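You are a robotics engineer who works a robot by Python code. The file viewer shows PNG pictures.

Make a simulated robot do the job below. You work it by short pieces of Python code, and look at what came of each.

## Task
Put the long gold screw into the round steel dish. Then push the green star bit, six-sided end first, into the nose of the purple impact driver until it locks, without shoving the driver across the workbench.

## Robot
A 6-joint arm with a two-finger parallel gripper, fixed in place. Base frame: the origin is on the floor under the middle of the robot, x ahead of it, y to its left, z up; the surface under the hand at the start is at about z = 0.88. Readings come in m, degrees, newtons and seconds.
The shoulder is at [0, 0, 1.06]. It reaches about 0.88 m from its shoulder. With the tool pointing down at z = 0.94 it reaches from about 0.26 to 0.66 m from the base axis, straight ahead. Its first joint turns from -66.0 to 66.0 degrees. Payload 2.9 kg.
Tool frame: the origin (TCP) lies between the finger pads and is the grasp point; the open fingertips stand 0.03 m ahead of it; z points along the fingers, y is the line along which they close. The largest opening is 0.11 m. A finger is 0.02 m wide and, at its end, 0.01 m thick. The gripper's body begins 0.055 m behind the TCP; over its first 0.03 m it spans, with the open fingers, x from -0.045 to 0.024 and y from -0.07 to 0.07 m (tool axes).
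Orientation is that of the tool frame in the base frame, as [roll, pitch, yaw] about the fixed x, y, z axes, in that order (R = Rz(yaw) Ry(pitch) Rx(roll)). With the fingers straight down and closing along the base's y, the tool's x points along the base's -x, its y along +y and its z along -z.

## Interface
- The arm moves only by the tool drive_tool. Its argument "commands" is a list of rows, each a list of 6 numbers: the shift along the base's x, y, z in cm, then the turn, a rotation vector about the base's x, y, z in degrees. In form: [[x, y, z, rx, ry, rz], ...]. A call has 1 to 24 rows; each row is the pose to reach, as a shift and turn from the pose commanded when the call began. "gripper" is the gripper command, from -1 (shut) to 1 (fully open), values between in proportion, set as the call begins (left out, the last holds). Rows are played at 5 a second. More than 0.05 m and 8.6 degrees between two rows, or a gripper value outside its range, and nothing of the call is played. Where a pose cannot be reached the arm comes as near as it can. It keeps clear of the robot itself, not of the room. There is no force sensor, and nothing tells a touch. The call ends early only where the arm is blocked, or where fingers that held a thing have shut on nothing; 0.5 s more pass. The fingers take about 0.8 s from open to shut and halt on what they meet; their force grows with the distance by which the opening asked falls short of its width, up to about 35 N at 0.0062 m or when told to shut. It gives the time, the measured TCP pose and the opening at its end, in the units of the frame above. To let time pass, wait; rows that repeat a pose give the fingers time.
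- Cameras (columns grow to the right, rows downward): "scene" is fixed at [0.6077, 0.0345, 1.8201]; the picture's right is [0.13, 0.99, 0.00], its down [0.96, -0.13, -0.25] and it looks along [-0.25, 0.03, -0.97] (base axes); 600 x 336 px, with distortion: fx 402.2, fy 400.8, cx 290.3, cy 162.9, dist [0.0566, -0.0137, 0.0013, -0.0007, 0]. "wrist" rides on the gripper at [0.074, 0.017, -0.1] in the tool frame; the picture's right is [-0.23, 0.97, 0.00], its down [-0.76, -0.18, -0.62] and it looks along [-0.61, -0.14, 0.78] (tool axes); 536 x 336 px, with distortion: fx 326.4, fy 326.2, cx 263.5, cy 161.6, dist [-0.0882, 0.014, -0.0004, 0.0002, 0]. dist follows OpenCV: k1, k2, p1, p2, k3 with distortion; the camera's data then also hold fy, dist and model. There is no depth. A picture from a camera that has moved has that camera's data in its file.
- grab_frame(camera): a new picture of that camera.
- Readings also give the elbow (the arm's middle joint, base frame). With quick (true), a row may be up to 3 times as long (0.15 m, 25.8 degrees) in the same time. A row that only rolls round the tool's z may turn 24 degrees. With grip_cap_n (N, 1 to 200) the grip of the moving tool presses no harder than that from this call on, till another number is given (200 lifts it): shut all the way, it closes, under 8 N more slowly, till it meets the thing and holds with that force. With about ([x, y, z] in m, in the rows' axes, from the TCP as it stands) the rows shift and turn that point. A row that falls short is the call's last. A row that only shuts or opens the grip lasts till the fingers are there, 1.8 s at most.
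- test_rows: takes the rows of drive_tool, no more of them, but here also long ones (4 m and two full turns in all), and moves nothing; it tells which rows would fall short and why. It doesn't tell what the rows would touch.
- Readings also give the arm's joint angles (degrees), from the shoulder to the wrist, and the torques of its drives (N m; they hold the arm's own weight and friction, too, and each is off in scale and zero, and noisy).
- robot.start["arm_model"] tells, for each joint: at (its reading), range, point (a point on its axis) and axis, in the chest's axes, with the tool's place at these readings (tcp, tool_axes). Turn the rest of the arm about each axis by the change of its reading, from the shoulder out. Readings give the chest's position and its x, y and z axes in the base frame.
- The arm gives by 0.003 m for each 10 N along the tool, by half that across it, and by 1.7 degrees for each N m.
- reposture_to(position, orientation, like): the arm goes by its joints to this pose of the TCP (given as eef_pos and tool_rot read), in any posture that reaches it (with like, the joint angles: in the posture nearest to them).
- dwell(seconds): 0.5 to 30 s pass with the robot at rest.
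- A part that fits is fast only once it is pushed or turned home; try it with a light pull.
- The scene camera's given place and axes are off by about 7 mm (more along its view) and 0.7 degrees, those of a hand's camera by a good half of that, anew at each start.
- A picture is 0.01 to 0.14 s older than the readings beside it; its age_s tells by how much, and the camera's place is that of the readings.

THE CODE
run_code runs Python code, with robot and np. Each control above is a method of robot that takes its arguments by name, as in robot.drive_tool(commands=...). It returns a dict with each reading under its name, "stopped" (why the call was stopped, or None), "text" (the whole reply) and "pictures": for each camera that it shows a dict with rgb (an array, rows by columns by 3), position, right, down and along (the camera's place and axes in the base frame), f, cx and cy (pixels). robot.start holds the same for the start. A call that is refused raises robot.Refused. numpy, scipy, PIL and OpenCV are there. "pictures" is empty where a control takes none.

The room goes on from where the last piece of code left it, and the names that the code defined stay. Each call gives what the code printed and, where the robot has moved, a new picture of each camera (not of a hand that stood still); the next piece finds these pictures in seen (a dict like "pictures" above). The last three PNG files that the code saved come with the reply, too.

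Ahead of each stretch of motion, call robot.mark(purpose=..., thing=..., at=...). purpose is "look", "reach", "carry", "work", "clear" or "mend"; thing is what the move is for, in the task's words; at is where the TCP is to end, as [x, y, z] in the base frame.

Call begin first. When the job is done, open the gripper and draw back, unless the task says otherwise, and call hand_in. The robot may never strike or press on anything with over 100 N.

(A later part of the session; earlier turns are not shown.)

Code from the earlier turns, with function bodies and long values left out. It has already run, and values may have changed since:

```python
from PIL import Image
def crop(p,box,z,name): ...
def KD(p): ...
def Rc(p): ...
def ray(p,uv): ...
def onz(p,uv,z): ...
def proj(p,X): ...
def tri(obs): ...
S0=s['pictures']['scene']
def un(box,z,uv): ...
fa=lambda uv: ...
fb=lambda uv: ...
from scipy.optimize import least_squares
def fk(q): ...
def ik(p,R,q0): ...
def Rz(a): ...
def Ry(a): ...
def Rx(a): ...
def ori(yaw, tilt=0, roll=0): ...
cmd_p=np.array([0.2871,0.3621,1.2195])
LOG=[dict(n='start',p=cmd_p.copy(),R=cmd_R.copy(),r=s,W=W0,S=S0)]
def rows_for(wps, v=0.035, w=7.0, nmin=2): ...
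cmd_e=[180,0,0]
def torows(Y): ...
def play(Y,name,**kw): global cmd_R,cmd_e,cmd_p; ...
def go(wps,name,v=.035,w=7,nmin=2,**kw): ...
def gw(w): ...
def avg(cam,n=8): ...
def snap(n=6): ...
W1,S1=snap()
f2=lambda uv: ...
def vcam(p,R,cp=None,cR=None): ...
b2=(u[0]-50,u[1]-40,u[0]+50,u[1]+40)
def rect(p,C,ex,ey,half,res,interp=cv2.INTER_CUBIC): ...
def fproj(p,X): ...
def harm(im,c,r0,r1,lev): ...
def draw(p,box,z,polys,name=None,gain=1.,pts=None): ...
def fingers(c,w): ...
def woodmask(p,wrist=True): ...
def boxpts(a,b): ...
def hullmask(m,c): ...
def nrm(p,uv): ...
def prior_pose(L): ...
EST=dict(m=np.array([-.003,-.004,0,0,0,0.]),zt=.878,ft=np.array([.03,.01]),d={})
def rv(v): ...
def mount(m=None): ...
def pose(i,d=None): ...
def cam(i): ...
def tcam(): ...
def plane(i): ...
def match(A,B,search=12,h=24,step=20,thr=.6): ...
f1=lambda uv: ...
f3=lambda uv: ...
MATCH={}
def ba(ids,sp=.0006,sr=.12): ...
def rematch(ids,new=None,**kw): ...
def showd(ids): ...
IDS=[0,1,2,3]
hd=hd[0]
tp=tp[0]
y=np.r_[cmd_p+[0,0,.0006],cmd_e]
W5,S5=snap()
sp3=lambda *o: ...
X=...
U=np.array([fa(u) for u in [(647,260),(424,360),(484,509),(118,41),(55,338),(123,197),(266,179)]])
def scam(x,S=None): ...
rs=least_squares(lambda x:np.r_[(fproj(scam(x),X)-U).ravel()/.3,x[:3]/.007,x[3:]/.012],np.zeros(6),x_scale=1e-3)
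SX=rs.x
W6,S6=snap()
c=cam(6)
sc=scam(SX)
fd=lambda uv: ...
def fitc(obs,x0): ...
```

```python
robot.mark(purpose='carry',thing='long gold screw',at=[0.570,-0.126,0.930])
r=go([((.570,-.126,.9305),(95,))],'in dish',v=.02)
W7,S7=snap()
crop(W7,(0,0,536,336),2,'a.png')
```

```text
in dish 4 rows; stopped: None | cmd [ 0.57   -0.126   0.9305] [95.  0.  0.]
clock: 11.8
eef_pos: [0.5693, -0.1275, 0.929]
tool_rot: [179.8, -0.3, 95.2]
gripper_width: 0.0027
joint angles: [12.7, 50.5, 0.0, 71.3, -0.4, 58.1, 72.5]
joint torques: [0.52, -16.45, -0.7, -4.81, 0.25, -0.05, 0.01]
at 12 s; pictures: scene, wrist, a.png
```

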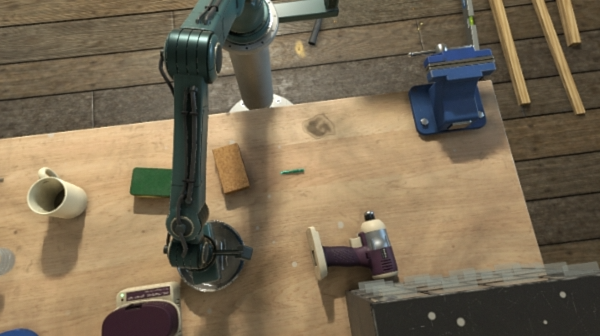

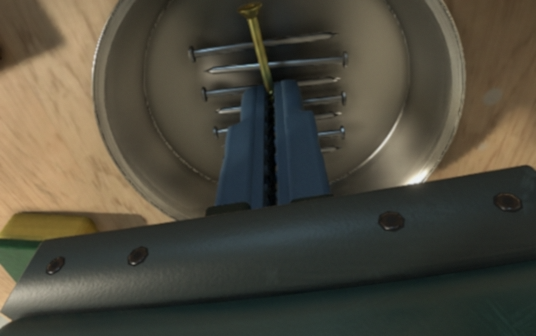

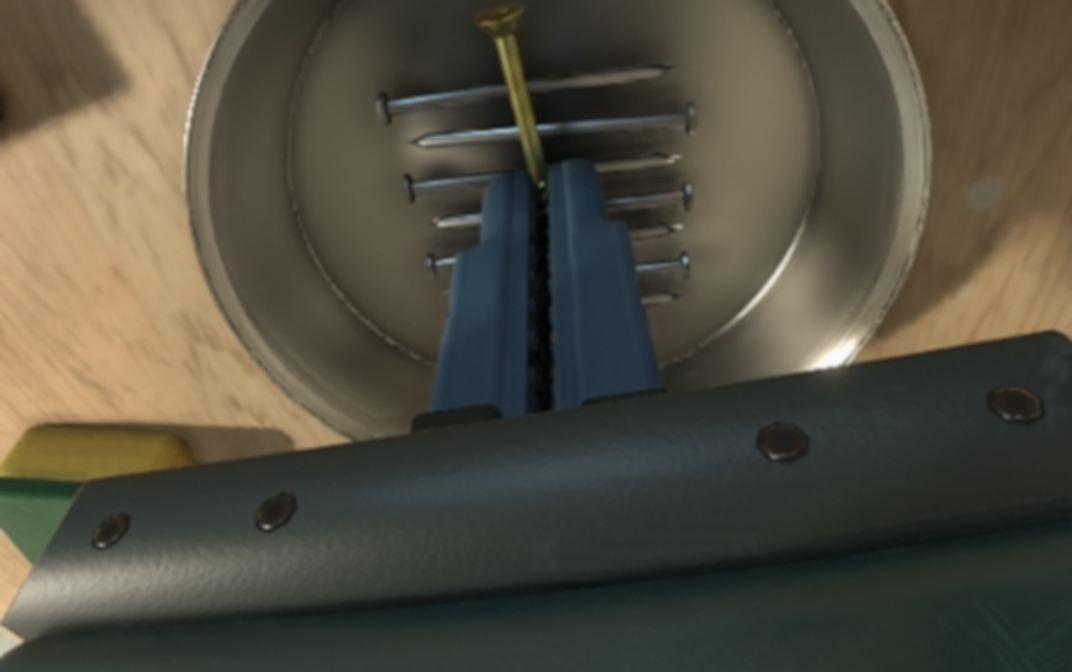

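```python
c7=cam(7);zz=[]
for a,b in [((660,18),(691,119)),((660,89),(688,196)),((660,150),(685,264)),((431,80),(408,187)),((413,10),(382,108))]:
    t=tri([(c,f2(a)),(c7,f2(b))]);print(t);zz.append(t[0][2])
gap=pose(7)[0][2]-.031-(np.mean(zz)+.0015);print('gap',gap)
dz=float(np.clip(gap-.002,0,.008))
if dz>.002: go([(cmd_p-[0,0,dz],cmd_e)],'set',v=.02)
robot.mark(purpose='clear',thing='long gold screw',at=[float(v) for v in cmd_p])
r=play([np.r_[cmd_p,cmd_e]],'release',gripper=gw(.026))
W8,S8=snap()
crop(W8,(0,0,536,336),2,'a.png')
bR=tri([(cam(1),un((75,100),14,(738,218))),(cam(2),un((0,60),14,(540,232)))]);bL=onz(cam(1),un((75,100),14,(168,498)),.8817);print(bR,bL)
```

```text
(array([ 0.6011, -0.1104,  0.9017]), [array([ 0.1, -0. ]), array([-0.2,  0.1])])
(array([ 0.6016, -0.1313,  0.8963]), [array([ 0.3, -0.1]), array([-0.3,  0.1])])
(array([ 0.6009, -0.1496,  0.8972]), [array([ 0.1, -0. ]), array([-0.1,  0. ])])
(array([ 0.5379, -0.1201,  0.8962]), [array([0.7, 0.2]), array([-0.8, -0.2])])
(array([ 0.5375, -0.1007,  0.8977]), [array([0.5, 0.2]), array([-0.7, -0.2])])
gap -0.0004206206829947545
release 1 rows; stopped: None | cmd [ 0.57   -0.126   0.9305] [95.  0.  0.]
clock: 12.6
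eef_pos: [0.5693, -0.1276, 0.929]
tool_rot: [179.8, -0.3, 95.2]
gripper_width: 0.0256
joint angles: [12.7, 50.5, 0.0, 71.3, -0.4, 58.1, 72.5]
joint torques: [0.21, -16.66, -0.64, -4.57, 0.32, -0.06, 0.02]

(array([0.401 , 0.0988, 0.8816]), [array([0., 0.]), array([-0., -0.])]) [0.4008 0.0419 0.8817]
at 13 s; pictures: scene, wrist, a.png
```

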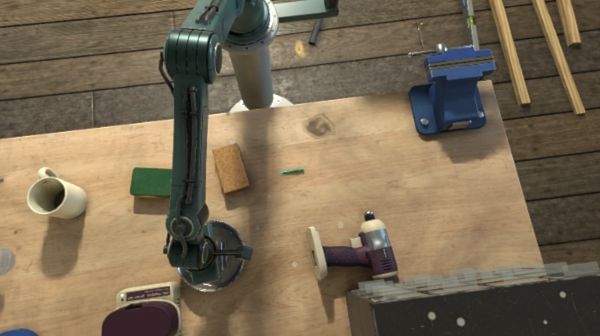

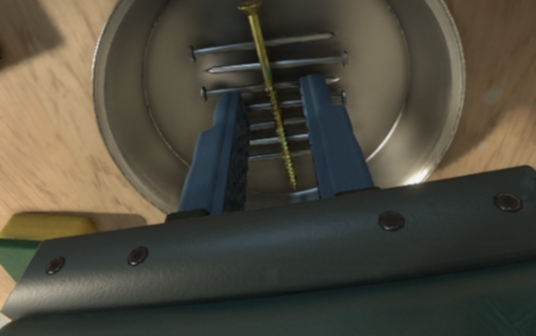

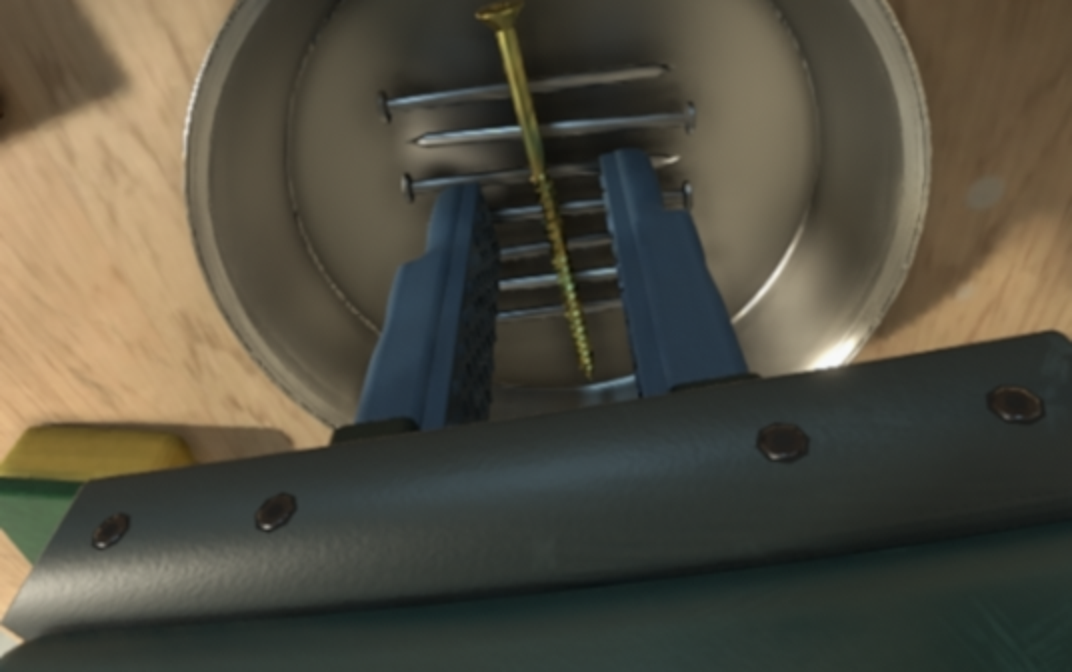

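```python
g2=lambda uv:un(b2,10,uv);g3=lambda uv:un((390,20),10,uv);g4=lambda uv:un((415,45),10,uv);g1=lambda uv:un((270,155),12,uv)
t=tri([(cam(1),g1((283,212))),(cam(2),g2((447,457))),(cam(3),g3((177,460))),(cam(4),g4((164,451)))]);print(t);N=t[0]
def axis(x): return Rz(x[3])@Ry(-x[4])
def circ(x,s_,r_,th=None):
    th=np.radians(np.arange(0,361,6)) if th is None else th
    return x[:3]+np.c_[0*th+s_,r_*np.cos(th),r_*np.sin(th)]@axis(x).T
def cres(x,s_,r_,c,us):
    q=fproj(c,circ(x,s_,r_,np.radians(np.arange(0,360.1,1.))));out=[]
    for u in us:
        i=np.argmin(np.linalg.norm((q[1:]+q[:-1])/2-u,axis=1));t=q[i+1]-q[i];t/=np.linalg.norm(t);out.append(t[0]*(u[1]-q[i][1])-t[1]*(u[0]-q[i][0]))
    return np.array(out)
CO={0:[(2,[g2(u) for u in[(470,401),(503,435),(477,490),(430,514),(392,485),(415,430)]]),(3,[g3(u) for u in[(187,380),(213,440),(198,515),(168,545),(148,440)]]),(4,[g4(u) for u in[(175,342),(213,430),(196,525),(155,561),(124,425)]])],
1:[(3,[g3(u) for u in[(408,235),(435,340),(440,450),(418,580),(380,680)]]),(4,[g4(u) for u in[(465,175),(502,270),(518,400),(497,560),(460,670),(415,730)]]),(2,[g2(u) for u in[(672,430),(660,500),(610,580),(540,650),(470,682)]])],
2:[(3,[g3(u) for u in[(650,145),(730,106),(810,160),(865,280),(880,420),(855,580),(790,730),(720,805),(650,826),(580,785)]]),(4,[g4(u) for u in[(720,70),(830,30),(950,90),(1030,220),(1060,380),(1030,570),(940,750),(830,860),(730,888),(640,850)]]),(2,[g2(u) for u in[(800,460),(845,520),(858,590),(830,700),(775,775)]]),(1,[g1(u) for u in[(520,275),(555,350),(510,445),(430,505),(340,522),(260,485)]])]}
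def f(x):
    o=[]
    for k,obs in CO.items():
        s_,r_=(0,x[5]) if k==0 else x[4+2*k:6+2*k]
        for i,us in obs:o.append(cres(x,s_,r_,CAMS[i],np.array(us)))
    return np.concatenate(o)
CAMS={i:cam(i) for i in IDS}
r=least_squares(f,np.r_[N,6.5,0,.0035,.007,.01,.025,.016],x_scale=[1e-3]*3+[1,1]+[1e-3]*5);AX=r.x
print(AX,r.fun.std(),np.sqrt(np.diag(np.linalg.inv(r.jac.T@r.jac)))*r.fun.std())
def model(c,x,extra=[]): return [fproj(c,circ(x,a,b)) for a,b in[(0,x[5]),x[6:8],x[8:10]]+extra]
ex=[(.046,.027),(.092,.029),(.145,.029)]
a=draw(cam(2),(300,85,450,200),7,model(cam(2),AX,ex),'a.png',1.5)
a=draw(cam(0),(195,145,285,220),11,model(cam(0),AX,ex),'b.png',1.3)
a=draw(S1,(340,200,420,295),10,model(scam(SX),AX,ex),'c.png',1.3)
```

```text
(array([0.5215, 0.2278, 0.9059]), [array([-0.2, -0.1]), array([0.3, 0.1]), array([0.1, 0.4]), array([-0.1, -0.5])])
[0.5219 0.2273 0.9055 5.0939 1.7548 0.0038 0.0066 0.0115 0.0225 0.0154] 0.4929130628530378 [0.0002 0.0001 0.0002 0.2843 0.4882 0.0001 0.0002 0.0002 0.0001 0.0001]
at 13 s; pictures: a.png, b.png, c.png
```

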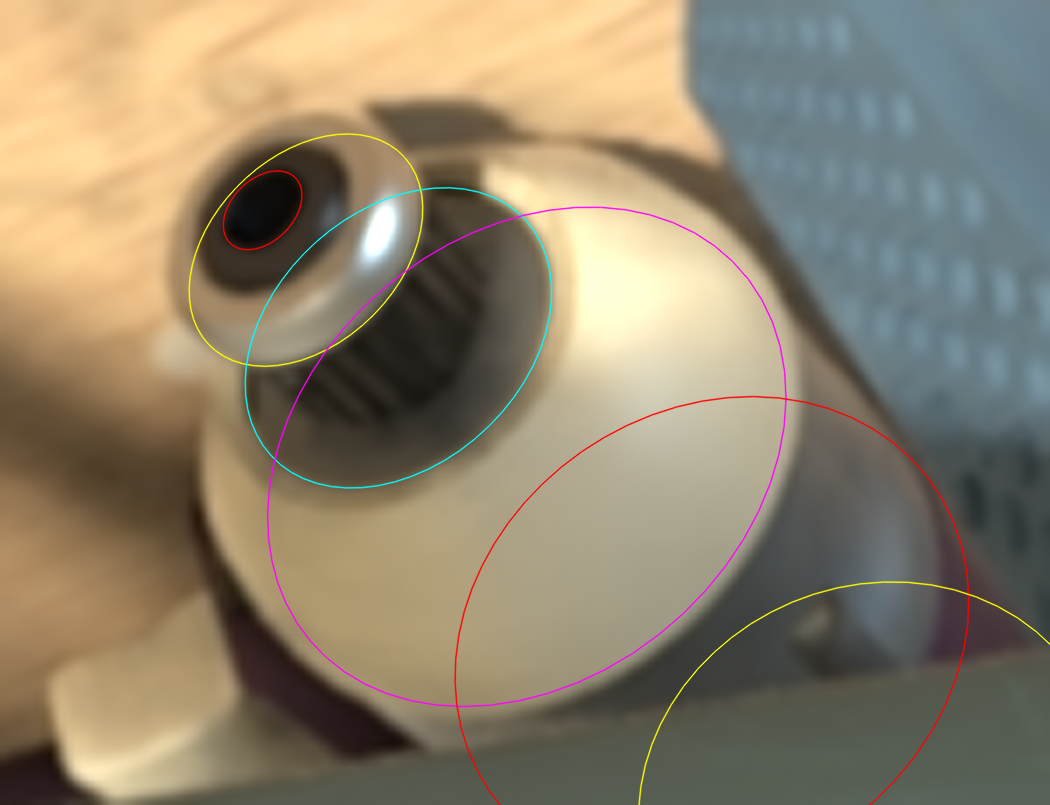

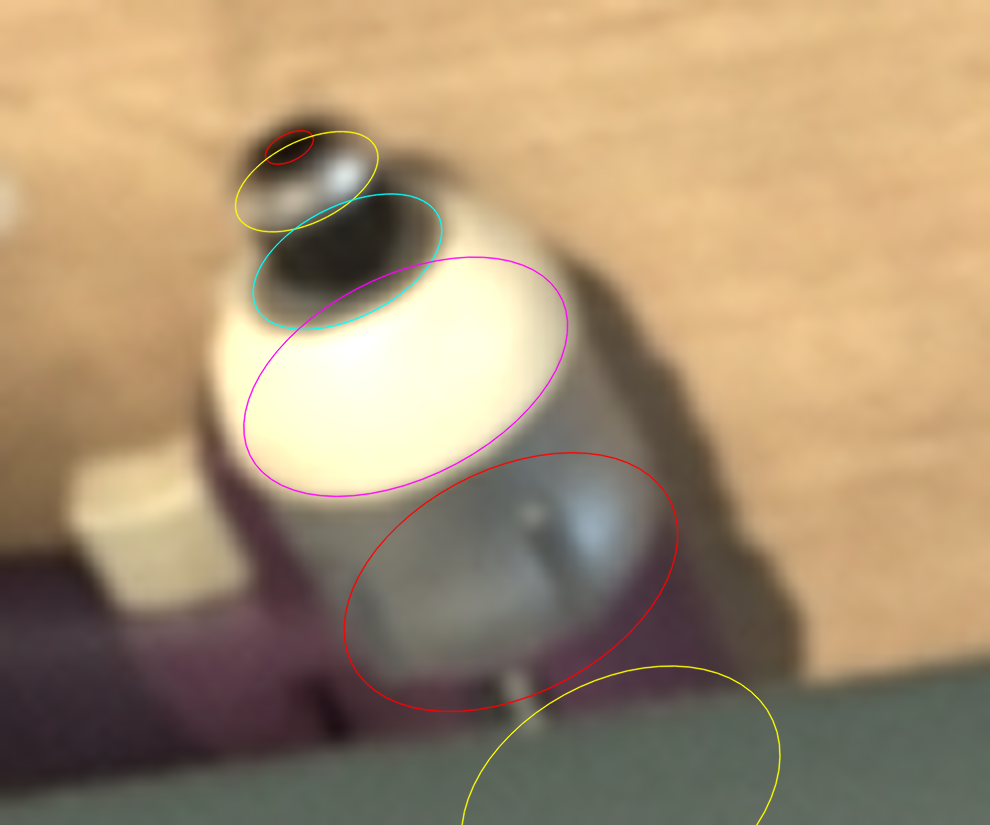

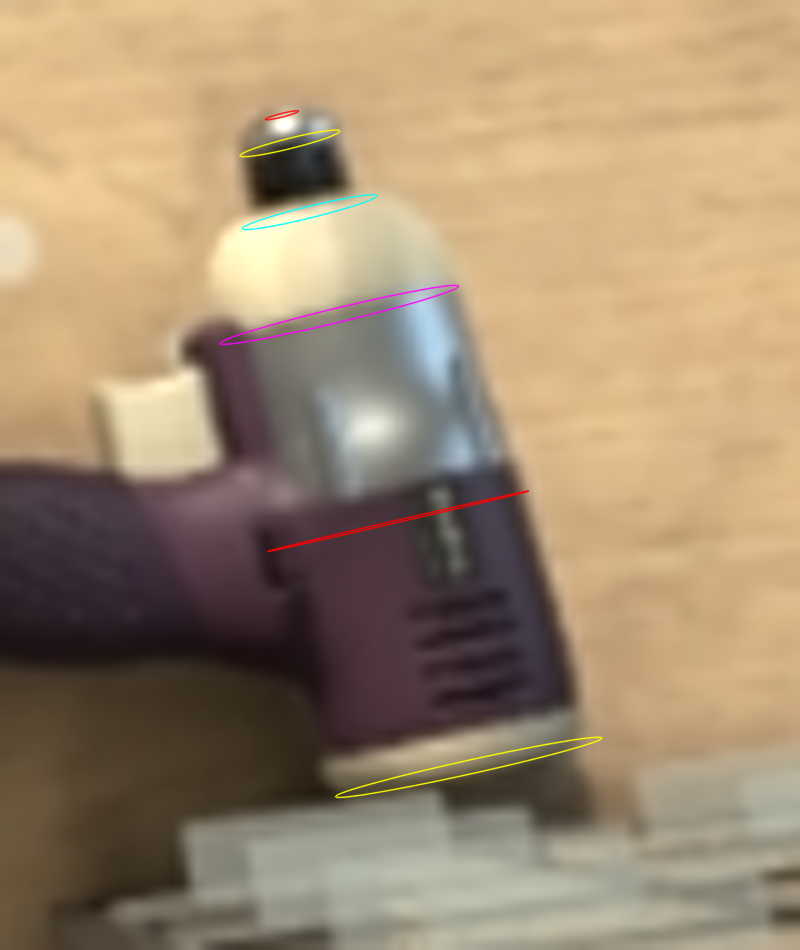

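```python
h2=lambda uv:un((300,85),7,uv);h0=lambda uv:un((195,145),11,uv);hs=lambda uv:un((340,200),10,uv)
CO[3]=[(2,[h2(u) for u in[(801,410),(780,510),(720,600),(640,665),(560,703)]]),(0,[h0(u) for u in[(576,335),(548,405),(480,462),(400,495),(330,502),(275,485)]])]
CO[4]=[(2,[h2(u) for u in[(938,540),(941,590),(928,645)]]),(0,[h0(u) for u in[(660,520),(635,580),(580,632),(460,680),(400,682)]])]
def f(x):
    o=[]
    for k,obs in CO.items():
        s_,r_=(0,x[5]) if k==0 else x[4+2*k:6+2*k]
        for i,us in obs:o.append(cres(x,s_,r_,CAMS[i],np.array(us)))
    a=axis(x)[:,0];q=fproj(sc,np.array([x[:3],x[:3]+.14*a]));t=(q[1]-q[0])/np.linalg.norm(q[1]-q[0])
    e=[t[0]*(u[1]-q[0][1])-t[1]*(u[0]-q[0][0]) for u in map(hs,[(296,175),(451,728),(333,278)])]
    o.append((np.array(e)-np.mean(e))*3)
    return np.concatenate(o)
r=least_squares(f,np.r_[AX[:10],.046,.028,.087,.028],x_scale=[1e-3]*3+[1,1]+[1e-3]*9);AX=r.x;fAX=f
print(AX,r.fun.std(),np.sqrt(np.diag(np.linalg.inv(r.jac.T@r.jac)))*r.fun.std(),r.fun[-3:])
robot.mark(purpose='reach',thing='green star bit',at=[0.401,0.057,0.910])
r=go([((.568,-.124,.975),(95,)),((.50,-.06,.992),(93,)),((.415,.043,.965),(90,)),((.4005,.0575,.935),(90,))],'over bit',v=.04)
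W9,S9=snap(12)
IDS.append(9);rematch(IDS,new=[9],search=8);ba(IDS);showd(IDS)
crop(W9,(0,0,536,336),2,'a.png')
crop(S9,(160,200,270,310),8,'b.png')
draw(W9,(220,0,330,110),9,[],'c.png')
```

```text
[0.5218 0.2274 0.9056 4.7924 1.2578 0.0038 0.0065 0.0115 0.0225 0.0154
 0.0471 0.0282 0.0862 0.0285] 0.4868686606919325 [0.0002 0.0001 0.0002 0.1537 0.3274 0.0001 0.0002 0.0002 0.0001 0.0001
 0.0009 0.0006 0.001  0.0005] [ 0.9522  0.5253 -1.4775]
over bit 9 rows; stopped: None | cmd [0.4005 0.0575 0.935 ] [90.  0.  0.]
clock: 14.8
eef_pos: [0.4018, 0.0576, 0.9334]
tool_rot: [179.7, -0.3, 90.1]
gripper_width: 0.0256
joint angles: [-7.9, 28.0, 0.0, 116.1, -0.2, 35.7, 98.0]
joint torques: [0.53, -11.15, -0.53, -3.31, 0.19, -0.06, -0.03]

mount mm [-2.7091 -3.7057 -0.9145] deg [ 0.6494 -0.7226  0.1805] zt 0.8785 ft [0.0294 0.0094] sd [0.21 0.21 0.93 1.01 1.08 1.65 1.01 0.9  0.1 ]
match [((0, 1), 632, 0.14), ((0, 2), 104, 0.17), ((0, 3), 199, 0.22), ((1, 2), 108, 0.13), ((1, 3), 169, 0.13), ((2, 3), 7, 0.3), ((0, 4), 121, 0.19), ((1, 4), 121, 0.12), ((3, 4), 117, 0.08), ((0, 9), 101, 0.21), ((1, 9), 59, 0.2), ((2, 9), 12, 0.16)] fingers 1.37
0 start dev mm [-0.2  -0.43 -0.4 ] [ 0.02  0.05 -0.04] vs cmd [ 0.17 -0.6  -0.44] [-0.02  0.11 -0.04]
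1 P1 dev mm [-0.44 -0.58 -0.08] [-0.02  0.07 -0.07] vs cmd [ 0.77 -0.95  0.37] [ 0.18  0.29 -0.13]
2 P2 dev mm [-0.84 -0.06 -0.26] [-0.01  0.05 -0.04] vs cmd [ 0.17 -1.71  0.07] [0.08 0.19 0.07]
3 P3 dev mm [0.22 0.57 0.05] [-0.04 -0.08  0.06] vs cmd [ 0.27 -0.05  0.9 ] [-0.04  0.07 -0.06]
4 P4 dev mm [0.4 0.2 0.5] [-0.01 -0.05 -0.06] vs cmd [0.92 0.79 2.04] [-0.01  0.03 -0.02]
9 over bit dev mm [0.86 0.3  0.19] [-0.05 -0.02 -0.07] vs cmd [ 2.19 -0.24 -1.26] [ 0.15 -0.26 -0.02]
at 15 s; pictures: scene, wrist, a.png, b.png, c.png
```

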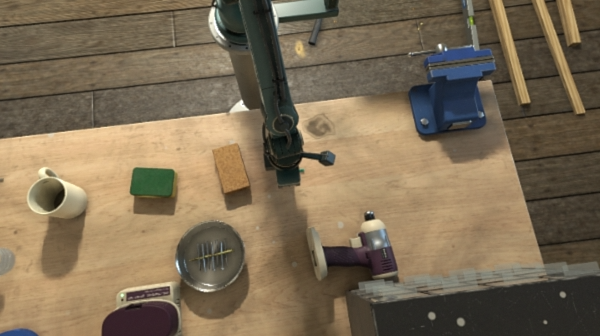

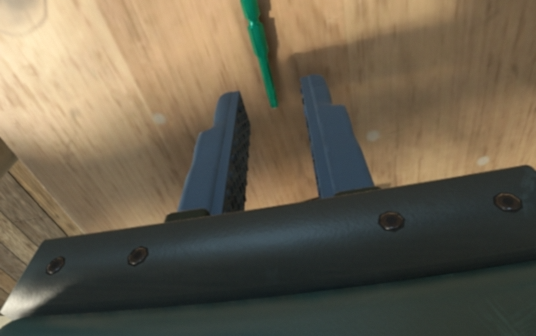

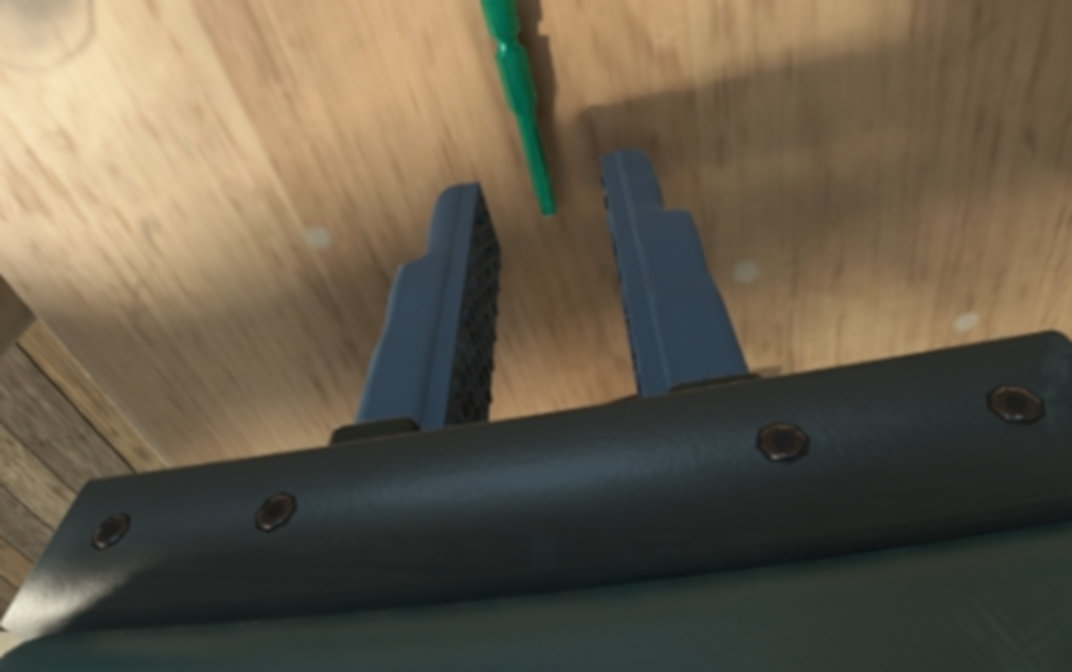

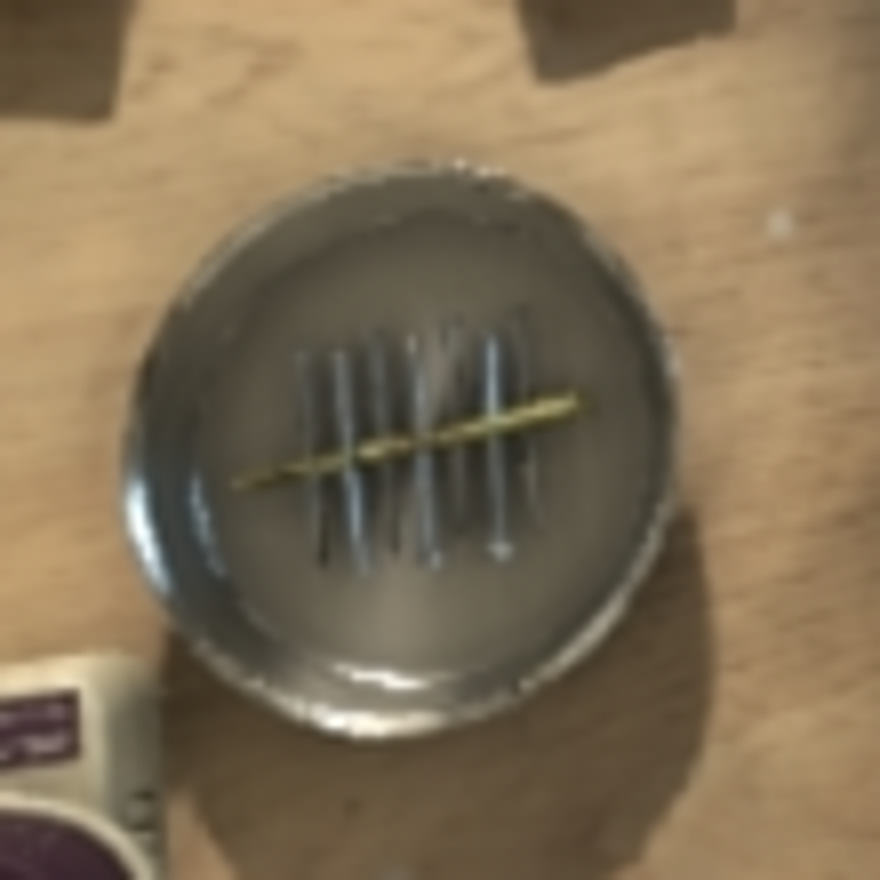

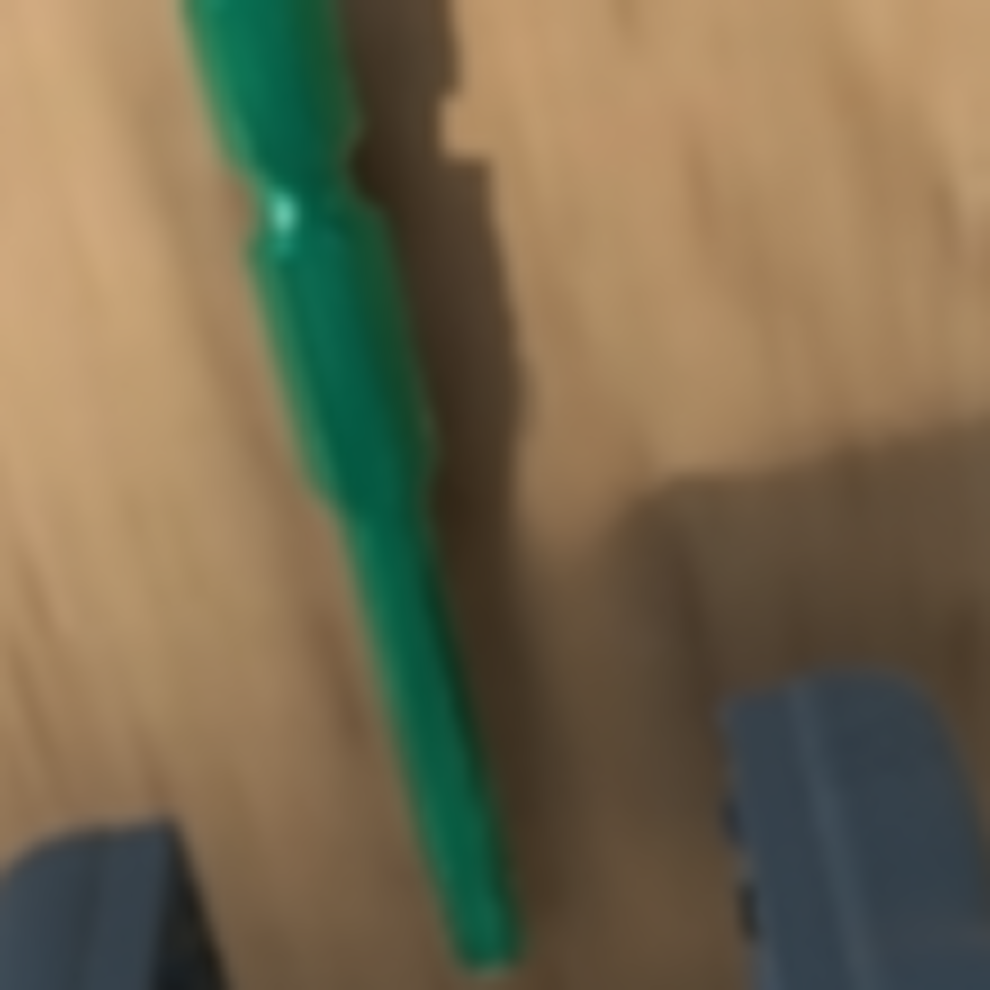

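```python
def green(a): return (a[...,1]-a[...,0])/(a[...,1]+a[...,0]+1)
c9=cam(9)
im=rect(c9,(.401,.07,.8817),[0,1,0],[1,0,0],(.035,.01),.00006)
im2=rect(cam(2),(.401,.07,.8817),[0,1,0],[1,0,0],(.035,.01),.00006)
Image.fromarray(np.clip(np.vstack([im,im2]),0,255).astype(np.uint8)).save('a.png')
gg=im[...,1]-im[...,0]*.8
for k in range(100,1050,33):
    w=np.where(gg[:,k]>28)[0]
    if len(w): print(round(.035+k*.00006,4),round(.391+w.mean()*.00006,4),round(len(w)*.06,1))
for x in(.038,.040,.042,.044,.046): print(x,fproj(tcam(),np.array([[x,0,.028]])))
```

```text
0.043 0.4005 3.4
0.045 0.4004 4.3
0.0469 0.4004 4.3
0.0489 0.4004 4.5
0.0509 0.4004 4.8
0.0529 0.4004 4.9
0.0549 0.4004 4.7
0.0568 0.4004 4.6
0.0588 0.4003 4.7
0.0608 0.4003 4.7
0.0628 0.4003 4.7
0.0648 0.4003 4.7
0.0667 0.4004 4.7
0.0687 0.4005 4.9
0.0707 0.4005 5.0
0.0727 0.4004 6.3
0.0747 0.4005 7.1
0.0766 0.4005 7.2
0.0786 0.4005 7.3
0.0806 0.4005 7.4
0.0826 0.4005 7.6
0.0846 0.4005 7.6
0.0865 0.4005 6.8
0.0885 0.4005 5.2
0.0905 0.4005 6.7
0.0925 0.4005 7.4
0.0945 0.4005 7.5
0.0964 0.4006 7.7
0.038 [[252.3417  18.9776]]
0.04 [[251.0244  13.7201]]
0.042 [[249.6843   8.3759]]
0.044 [[248.321    2.9438]]
0.046 [[246.934   -2.5776]]
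at 15 s; pictures: a.png
```

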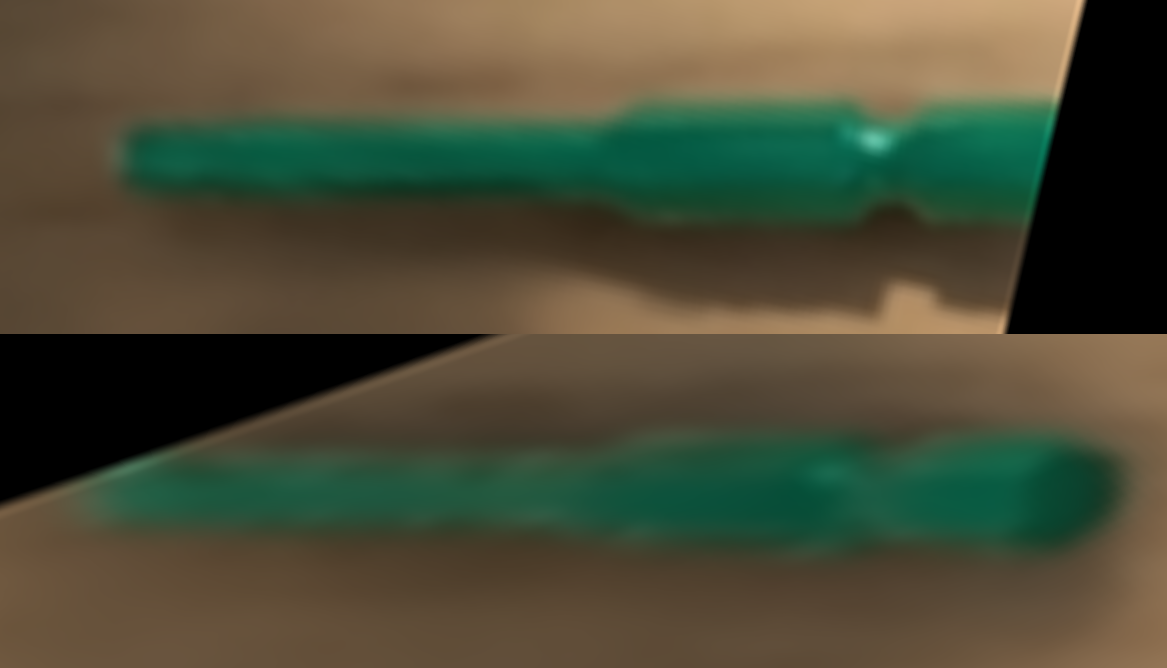

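```python
robot.mark(purpose='reach',thing='green star bit',at=[0.400,0.0587,0.9105])
r=go([((.3985,.0589,.9118),(89.9,))],'at bit',v=.015)
W10,S10=snap(12)
IDS.append(10);rematch(IDS,new=[10],search=8);ba(IDS);showd(IDS[-2:])
crop(W10,(0,0,536,336),2,'a.png')
draw(W10,(210,0,350,140),8,[fproj(tcam(),np.array([[-.02,0,.028],[.045,0,.028]]))],'c.png',1.2)
```

```text
at bit 3 rows; stopped: None | cmd [0.3985 0.0589 0.9118] [89.9  0.   0. ]
clock: 15.8
eef_pos: [0.3992, 0.0577, 0.9122]
tool_rot: [179.8, -0.3, 90.1]
gripper_width: 0.0256
joint angles: [-8.1, 30.7, 0.0, 117.3, -0.3, 31.9, 98.2]
joint torques: [0.04, -12.09, -0.52, -2.76, 0.31, -0.11, 0.04]

mount mm [-2.6908 -3.643  -0.9705] deg [ 0.6538 -0.7236  0.2194] zt 0.8787 ft [0.0294 0.0094] sd [0.21 0.2  0.92 0.95 1.04 1.57 0.99 0.9  0.1 ]
match [((0, 1), 632, 0.14), ((0, 2), 104, 0.17), ((0, 3), 199, 0.22), ((1, 2), 108, 0.13), ((1, 3), 169, 0.13), ((2, 3), 7, 0.31), ((0, 4), 121, 0.19), ((1, 4), 121, 0.12), ((3, 4), 117, 0.08), ((0, 9), 101, 0.21), ((1, 9), 59, 0.19), ((2, 9), 12, 0.18), ((0, 10), 65, 0.24), ((1, 10), 44, 0.18), ((2, 10), 13, 0.19), ((9, 10), 125, 0.12)] fingers 1.4
9 over bit dev mm [0.61 0.25 0.32] [-0.05 -0.01 -0.06] vs cmd [ 1.95 -0.29 -1.13] [ 0.15 -0.26 -0.01]
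10 at bit dev mm [ 0.79  0.44 -0.61] [-0.01 -0.04 -0.08] vs cmd [ 1.38 -0.42 -1.05] [ 0.25 -0.16  0.09]
at 16 s; pictures: scene, wrist, a.png, c.png
```

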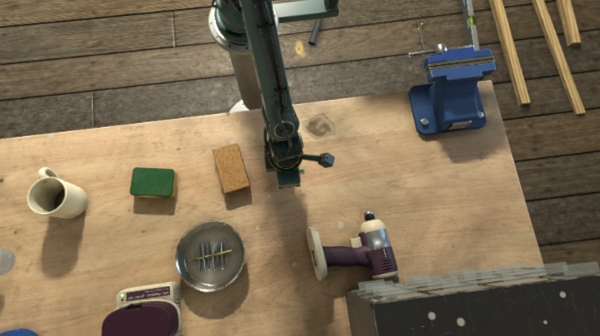

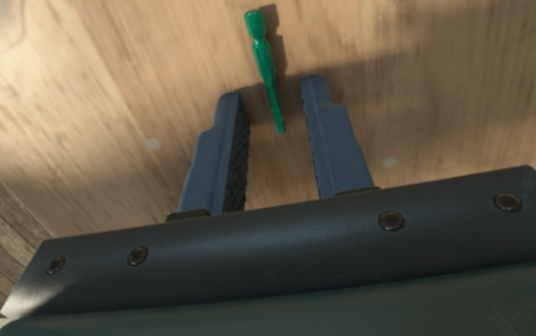

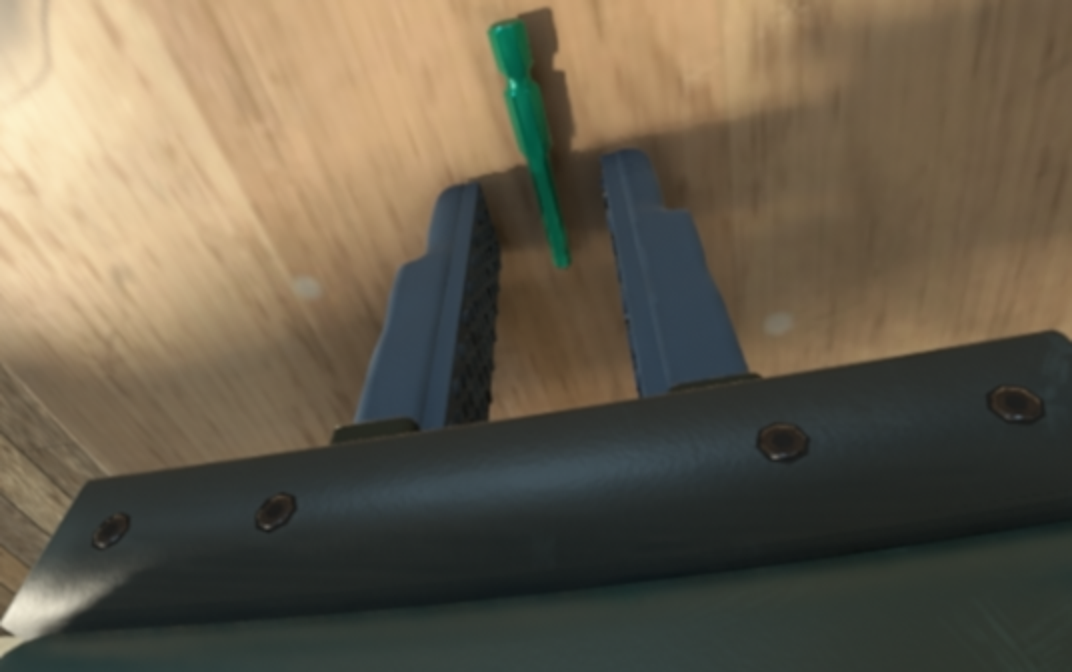

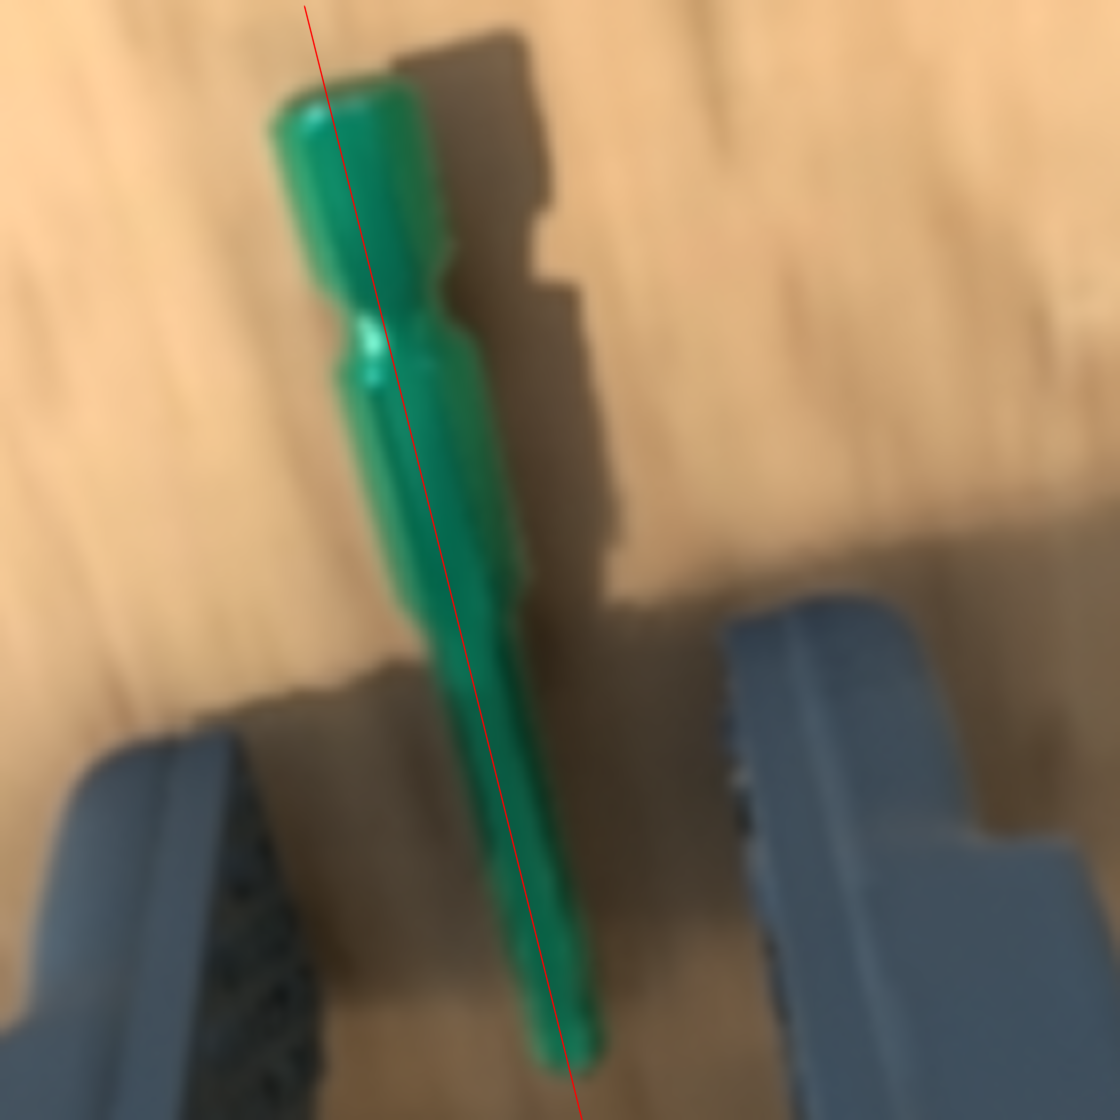

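```python
r=play([np.r_[cmd_p+[.0004,0,-.0014],cmd_e]],'at bit2')
W11,S11=snap(12)
IDS.append(11);rematch(IDS,new=[11],search=8);ba(IDS);showd(IDS[-2:])
h=pose(11)[0][2]-EST['zt'];print('tcp above bench',h)
if h<.0313:
    r=play([np.r_[cmd_p,cmd_e]],'grip bit',gripper=-1)
    W12,S12=snap(12)
    IDS.append(12);rematch(IDS,new=[12],search=8);ba(IDS);showd(IDS[-2:])
    draw(W12,(210,0,350,140),8,[fproj(tcam(),np.array([[-.02,0,.0275],[.045,0,.0275]]))],'c.png',1.2)
draw(W11,(210,0,350,140),8,[fproj(tcam(),np.array([[-.02,0,.0275],[.045,0,.0275]]))],'b.png',1.2)
```

```text
at bit2 1 rows; stopped: None | cmd [0.3989 0.0589 0.9104] [89.9  0.   0. ]
clock: 16.1
eef_pos: [0.3993, 0.0577, 0.9119]
tool_rot: [179.8, -0.3, 90.1]
gripper_width: 0.0256
joint angles: [-8.1, 30.7, 0.0, 117.3, -0.3, 31.8, 98.2]
joint torques: [-0.11, -10.65, -0.64, -2.67, 0.35, -0.02, 0.04]

mount mm [-2.6744 -3.6103 -0.9908] deg [ 0.6563 -0.726   0.2402] zt 0.8789 ft [0.0294 0.0094] sd [0.21 0.19 0.92 0.9  1.01 1.52 0.98 0.9  0.1 ]
match [((0, 1), 632, 0.14), ((0, 2), 104, 0.18), ((0, 3), 199, 0.22), ((1, 2), 108, 0.13), ((1, 3), 169, 0.13), ((2, 3), 7, 0.32), ((0, 4), 121, 0.19), ((1, 4), 121, 0.12), ((3, 4), 117, 0.08), ((0, 9), 101, 0.21), ((1, 9), 59, 0.19), ((2, 9), 12, 0.17), ((0, 10), 65, 0.24), ((1, 10), 44, 0.17), ((2, 10), 13, 0.19), ((9, 10), 125, 0.12), ((0, 11), 65, 0.24), ((1, 11), 44, 0.16), ((2, 11), 11, 0.17), ((9, 11), 125, 0.11), ((10, 11), 135, 0.08)] fingers 1.41
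10 at bit dev mm [ 0.66  0.4  -0.51] [-0.01 -0.03 -0.07] vs cmd [ 1.25 -0.46 -0.95] [ 0.25 -0.15  0.1 ]
11 at bit2 dev mm [ 0.57  0.41 -0.6 ] [-0.01 -0.03 -0.07] vs cmd [ 0.95 -0.43  0.17] [ 0.26 -0.19  0.1 ]
tcp above bench 0.03170324859987306
at 16 s; pictures: scene, wrist, b.png
```

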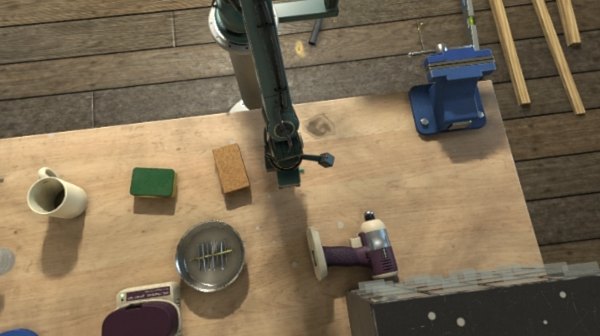

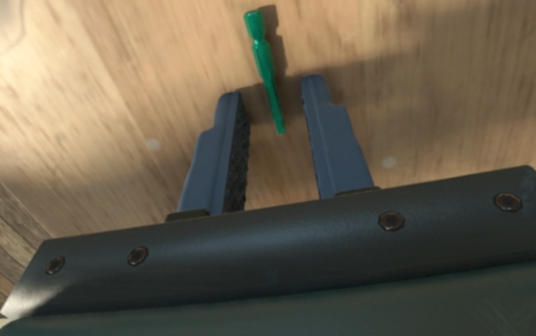

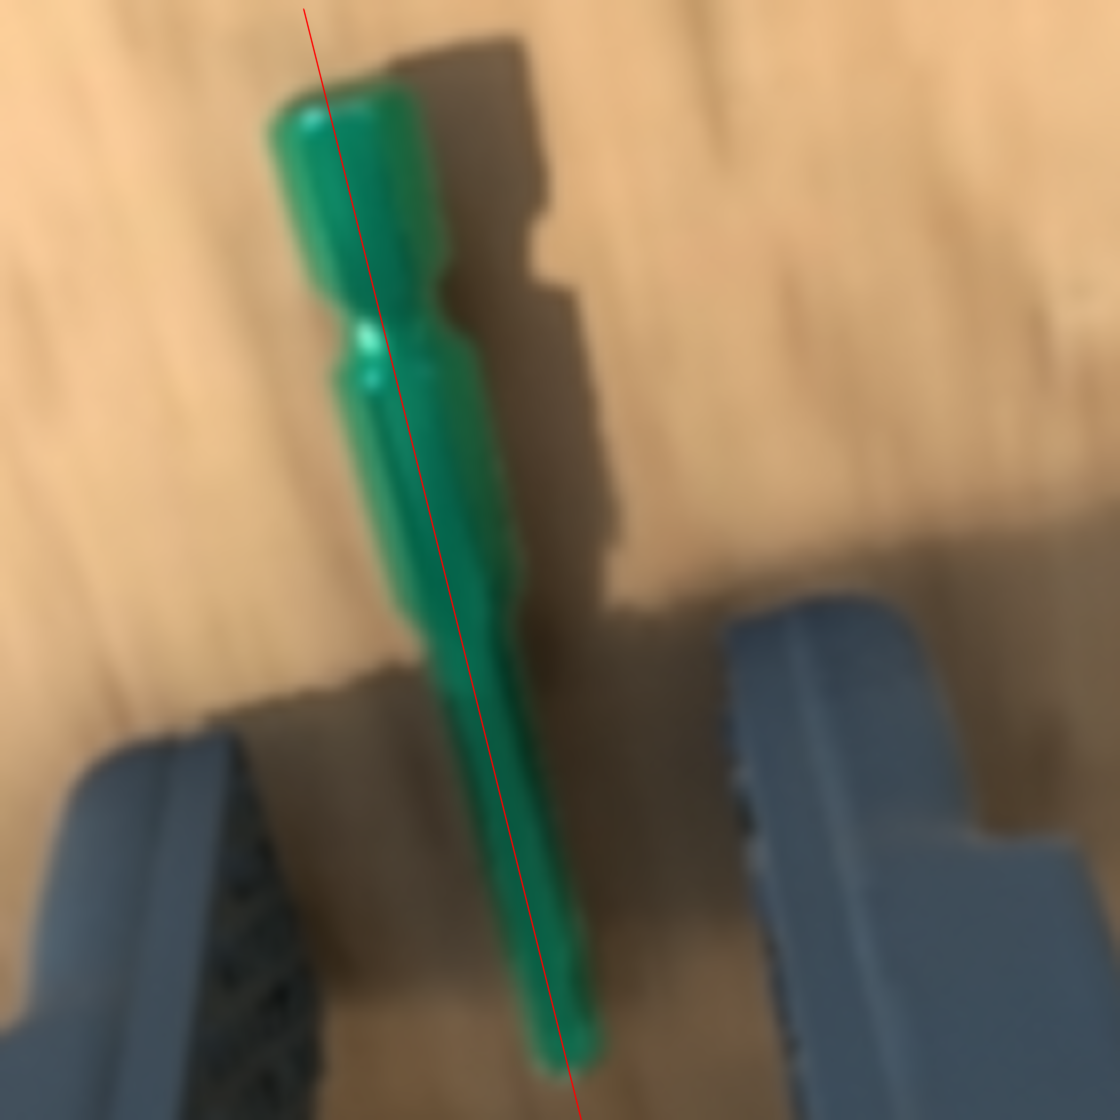

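```python
import io,contextlib
def upd(search=8,n=12,show=True):
    snap(n);i=len(LOG)-1;IDS.append(i);rematch(IDS,new=[i],search=search)
    with contextlib.redirect_stdout(io.StringIO()): ba(IDS)
    if show: showd([i]);print('zt',EST['zt'].round(5),'matches',[(k[0],len(v[0])) for k,v in MATCH.items() if k[1]==i])
    return i
r=play([np.r_[cmd_p+[.0002,0,-.0012],cmd_e]],'at bit3')
iA=upd();print('tcp above bench',pose(iA)[0][2]-EST['zt'])
r=play([np.r_[cmd_p,cmd_e]],'grip bit',gripper=-1)
iG=upd();print('tcp above bench',pose(iG)[0][2]-EST['zt'])
ln=[fproj(tcam(),np.array([[-.02,0,.0275],[.045,0,.0275]]))]
a=draw(cam(iA),(210,0,350,140),8,ln,'b.png',1.2);a=draw(cam(iG),(210,0,350,140),8,ln,'c.png',1.2)
```

```text
at bit3 1 rows; stopped: None | cmd [0.3991 0.0589 0.9092] [89.9  0.   0. ]
clock: 16.4
eef_pos: [0.3994, 0.0577, 0.9119]
tool_rot: [180.0, -0.2, 89.9]
gripper_width: 0.0256
joint angles: [-8.2, 30.7, 0.0, 117.2, -0.2, 31.9, 98.2]
joint torques: [-0.06, -8.83, -0.54, -2.57, 0.37, -0.23, 0.03]

12 at bit3 dev mm [ 0.33  0.25 -0.67] [ 0.03 -0.04 -0.01] vs cmd [ 0.73 -0.43  1.45] [ 0.22 -0.12  0.1 ]
zt 0.879 matches [(0, 66), (1, 46), (2, 11), (9, 127), (10, 138), (11, 137)]
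tcp above bench 0.03164440591090556
grip bit 1 rows; stopped: stopped in row 1: the arm was blocked; the commanded pose is now the measured one | cmd [0.3991 0.0589 0.9092] [89.9  0.   0. ]
clock: 17.5
eef_pos: [0.3991, 0.0594, 0.9107]
tool_rot: [-179.9, 0.0, 90.0]
gripper_width: 0.0091
joint angles: [-8.3, 30.7, 0.0, 117.3, -0.1, 32.2, 98.3]
joint torques: [0.18, -11.44, -0.66, -3.0, 0.24, -0.12, 0.03]

13 grip bit dev mm [ 0.15 -0.01  0.1 ] [ 0.02  0.01 -0.03] vs cmd [-0.54 -0.3   1.48] [0.06 0.17 0.07]
zt 0.87903 matches [(0, 81), (1, 53), (2, 19), (9, 130), (10, 138), (11, 137), (12, 136)]
tcp above bench 0.03164806357453409
at 17 s; pictures: scene, wrist, b.png, c.png
```

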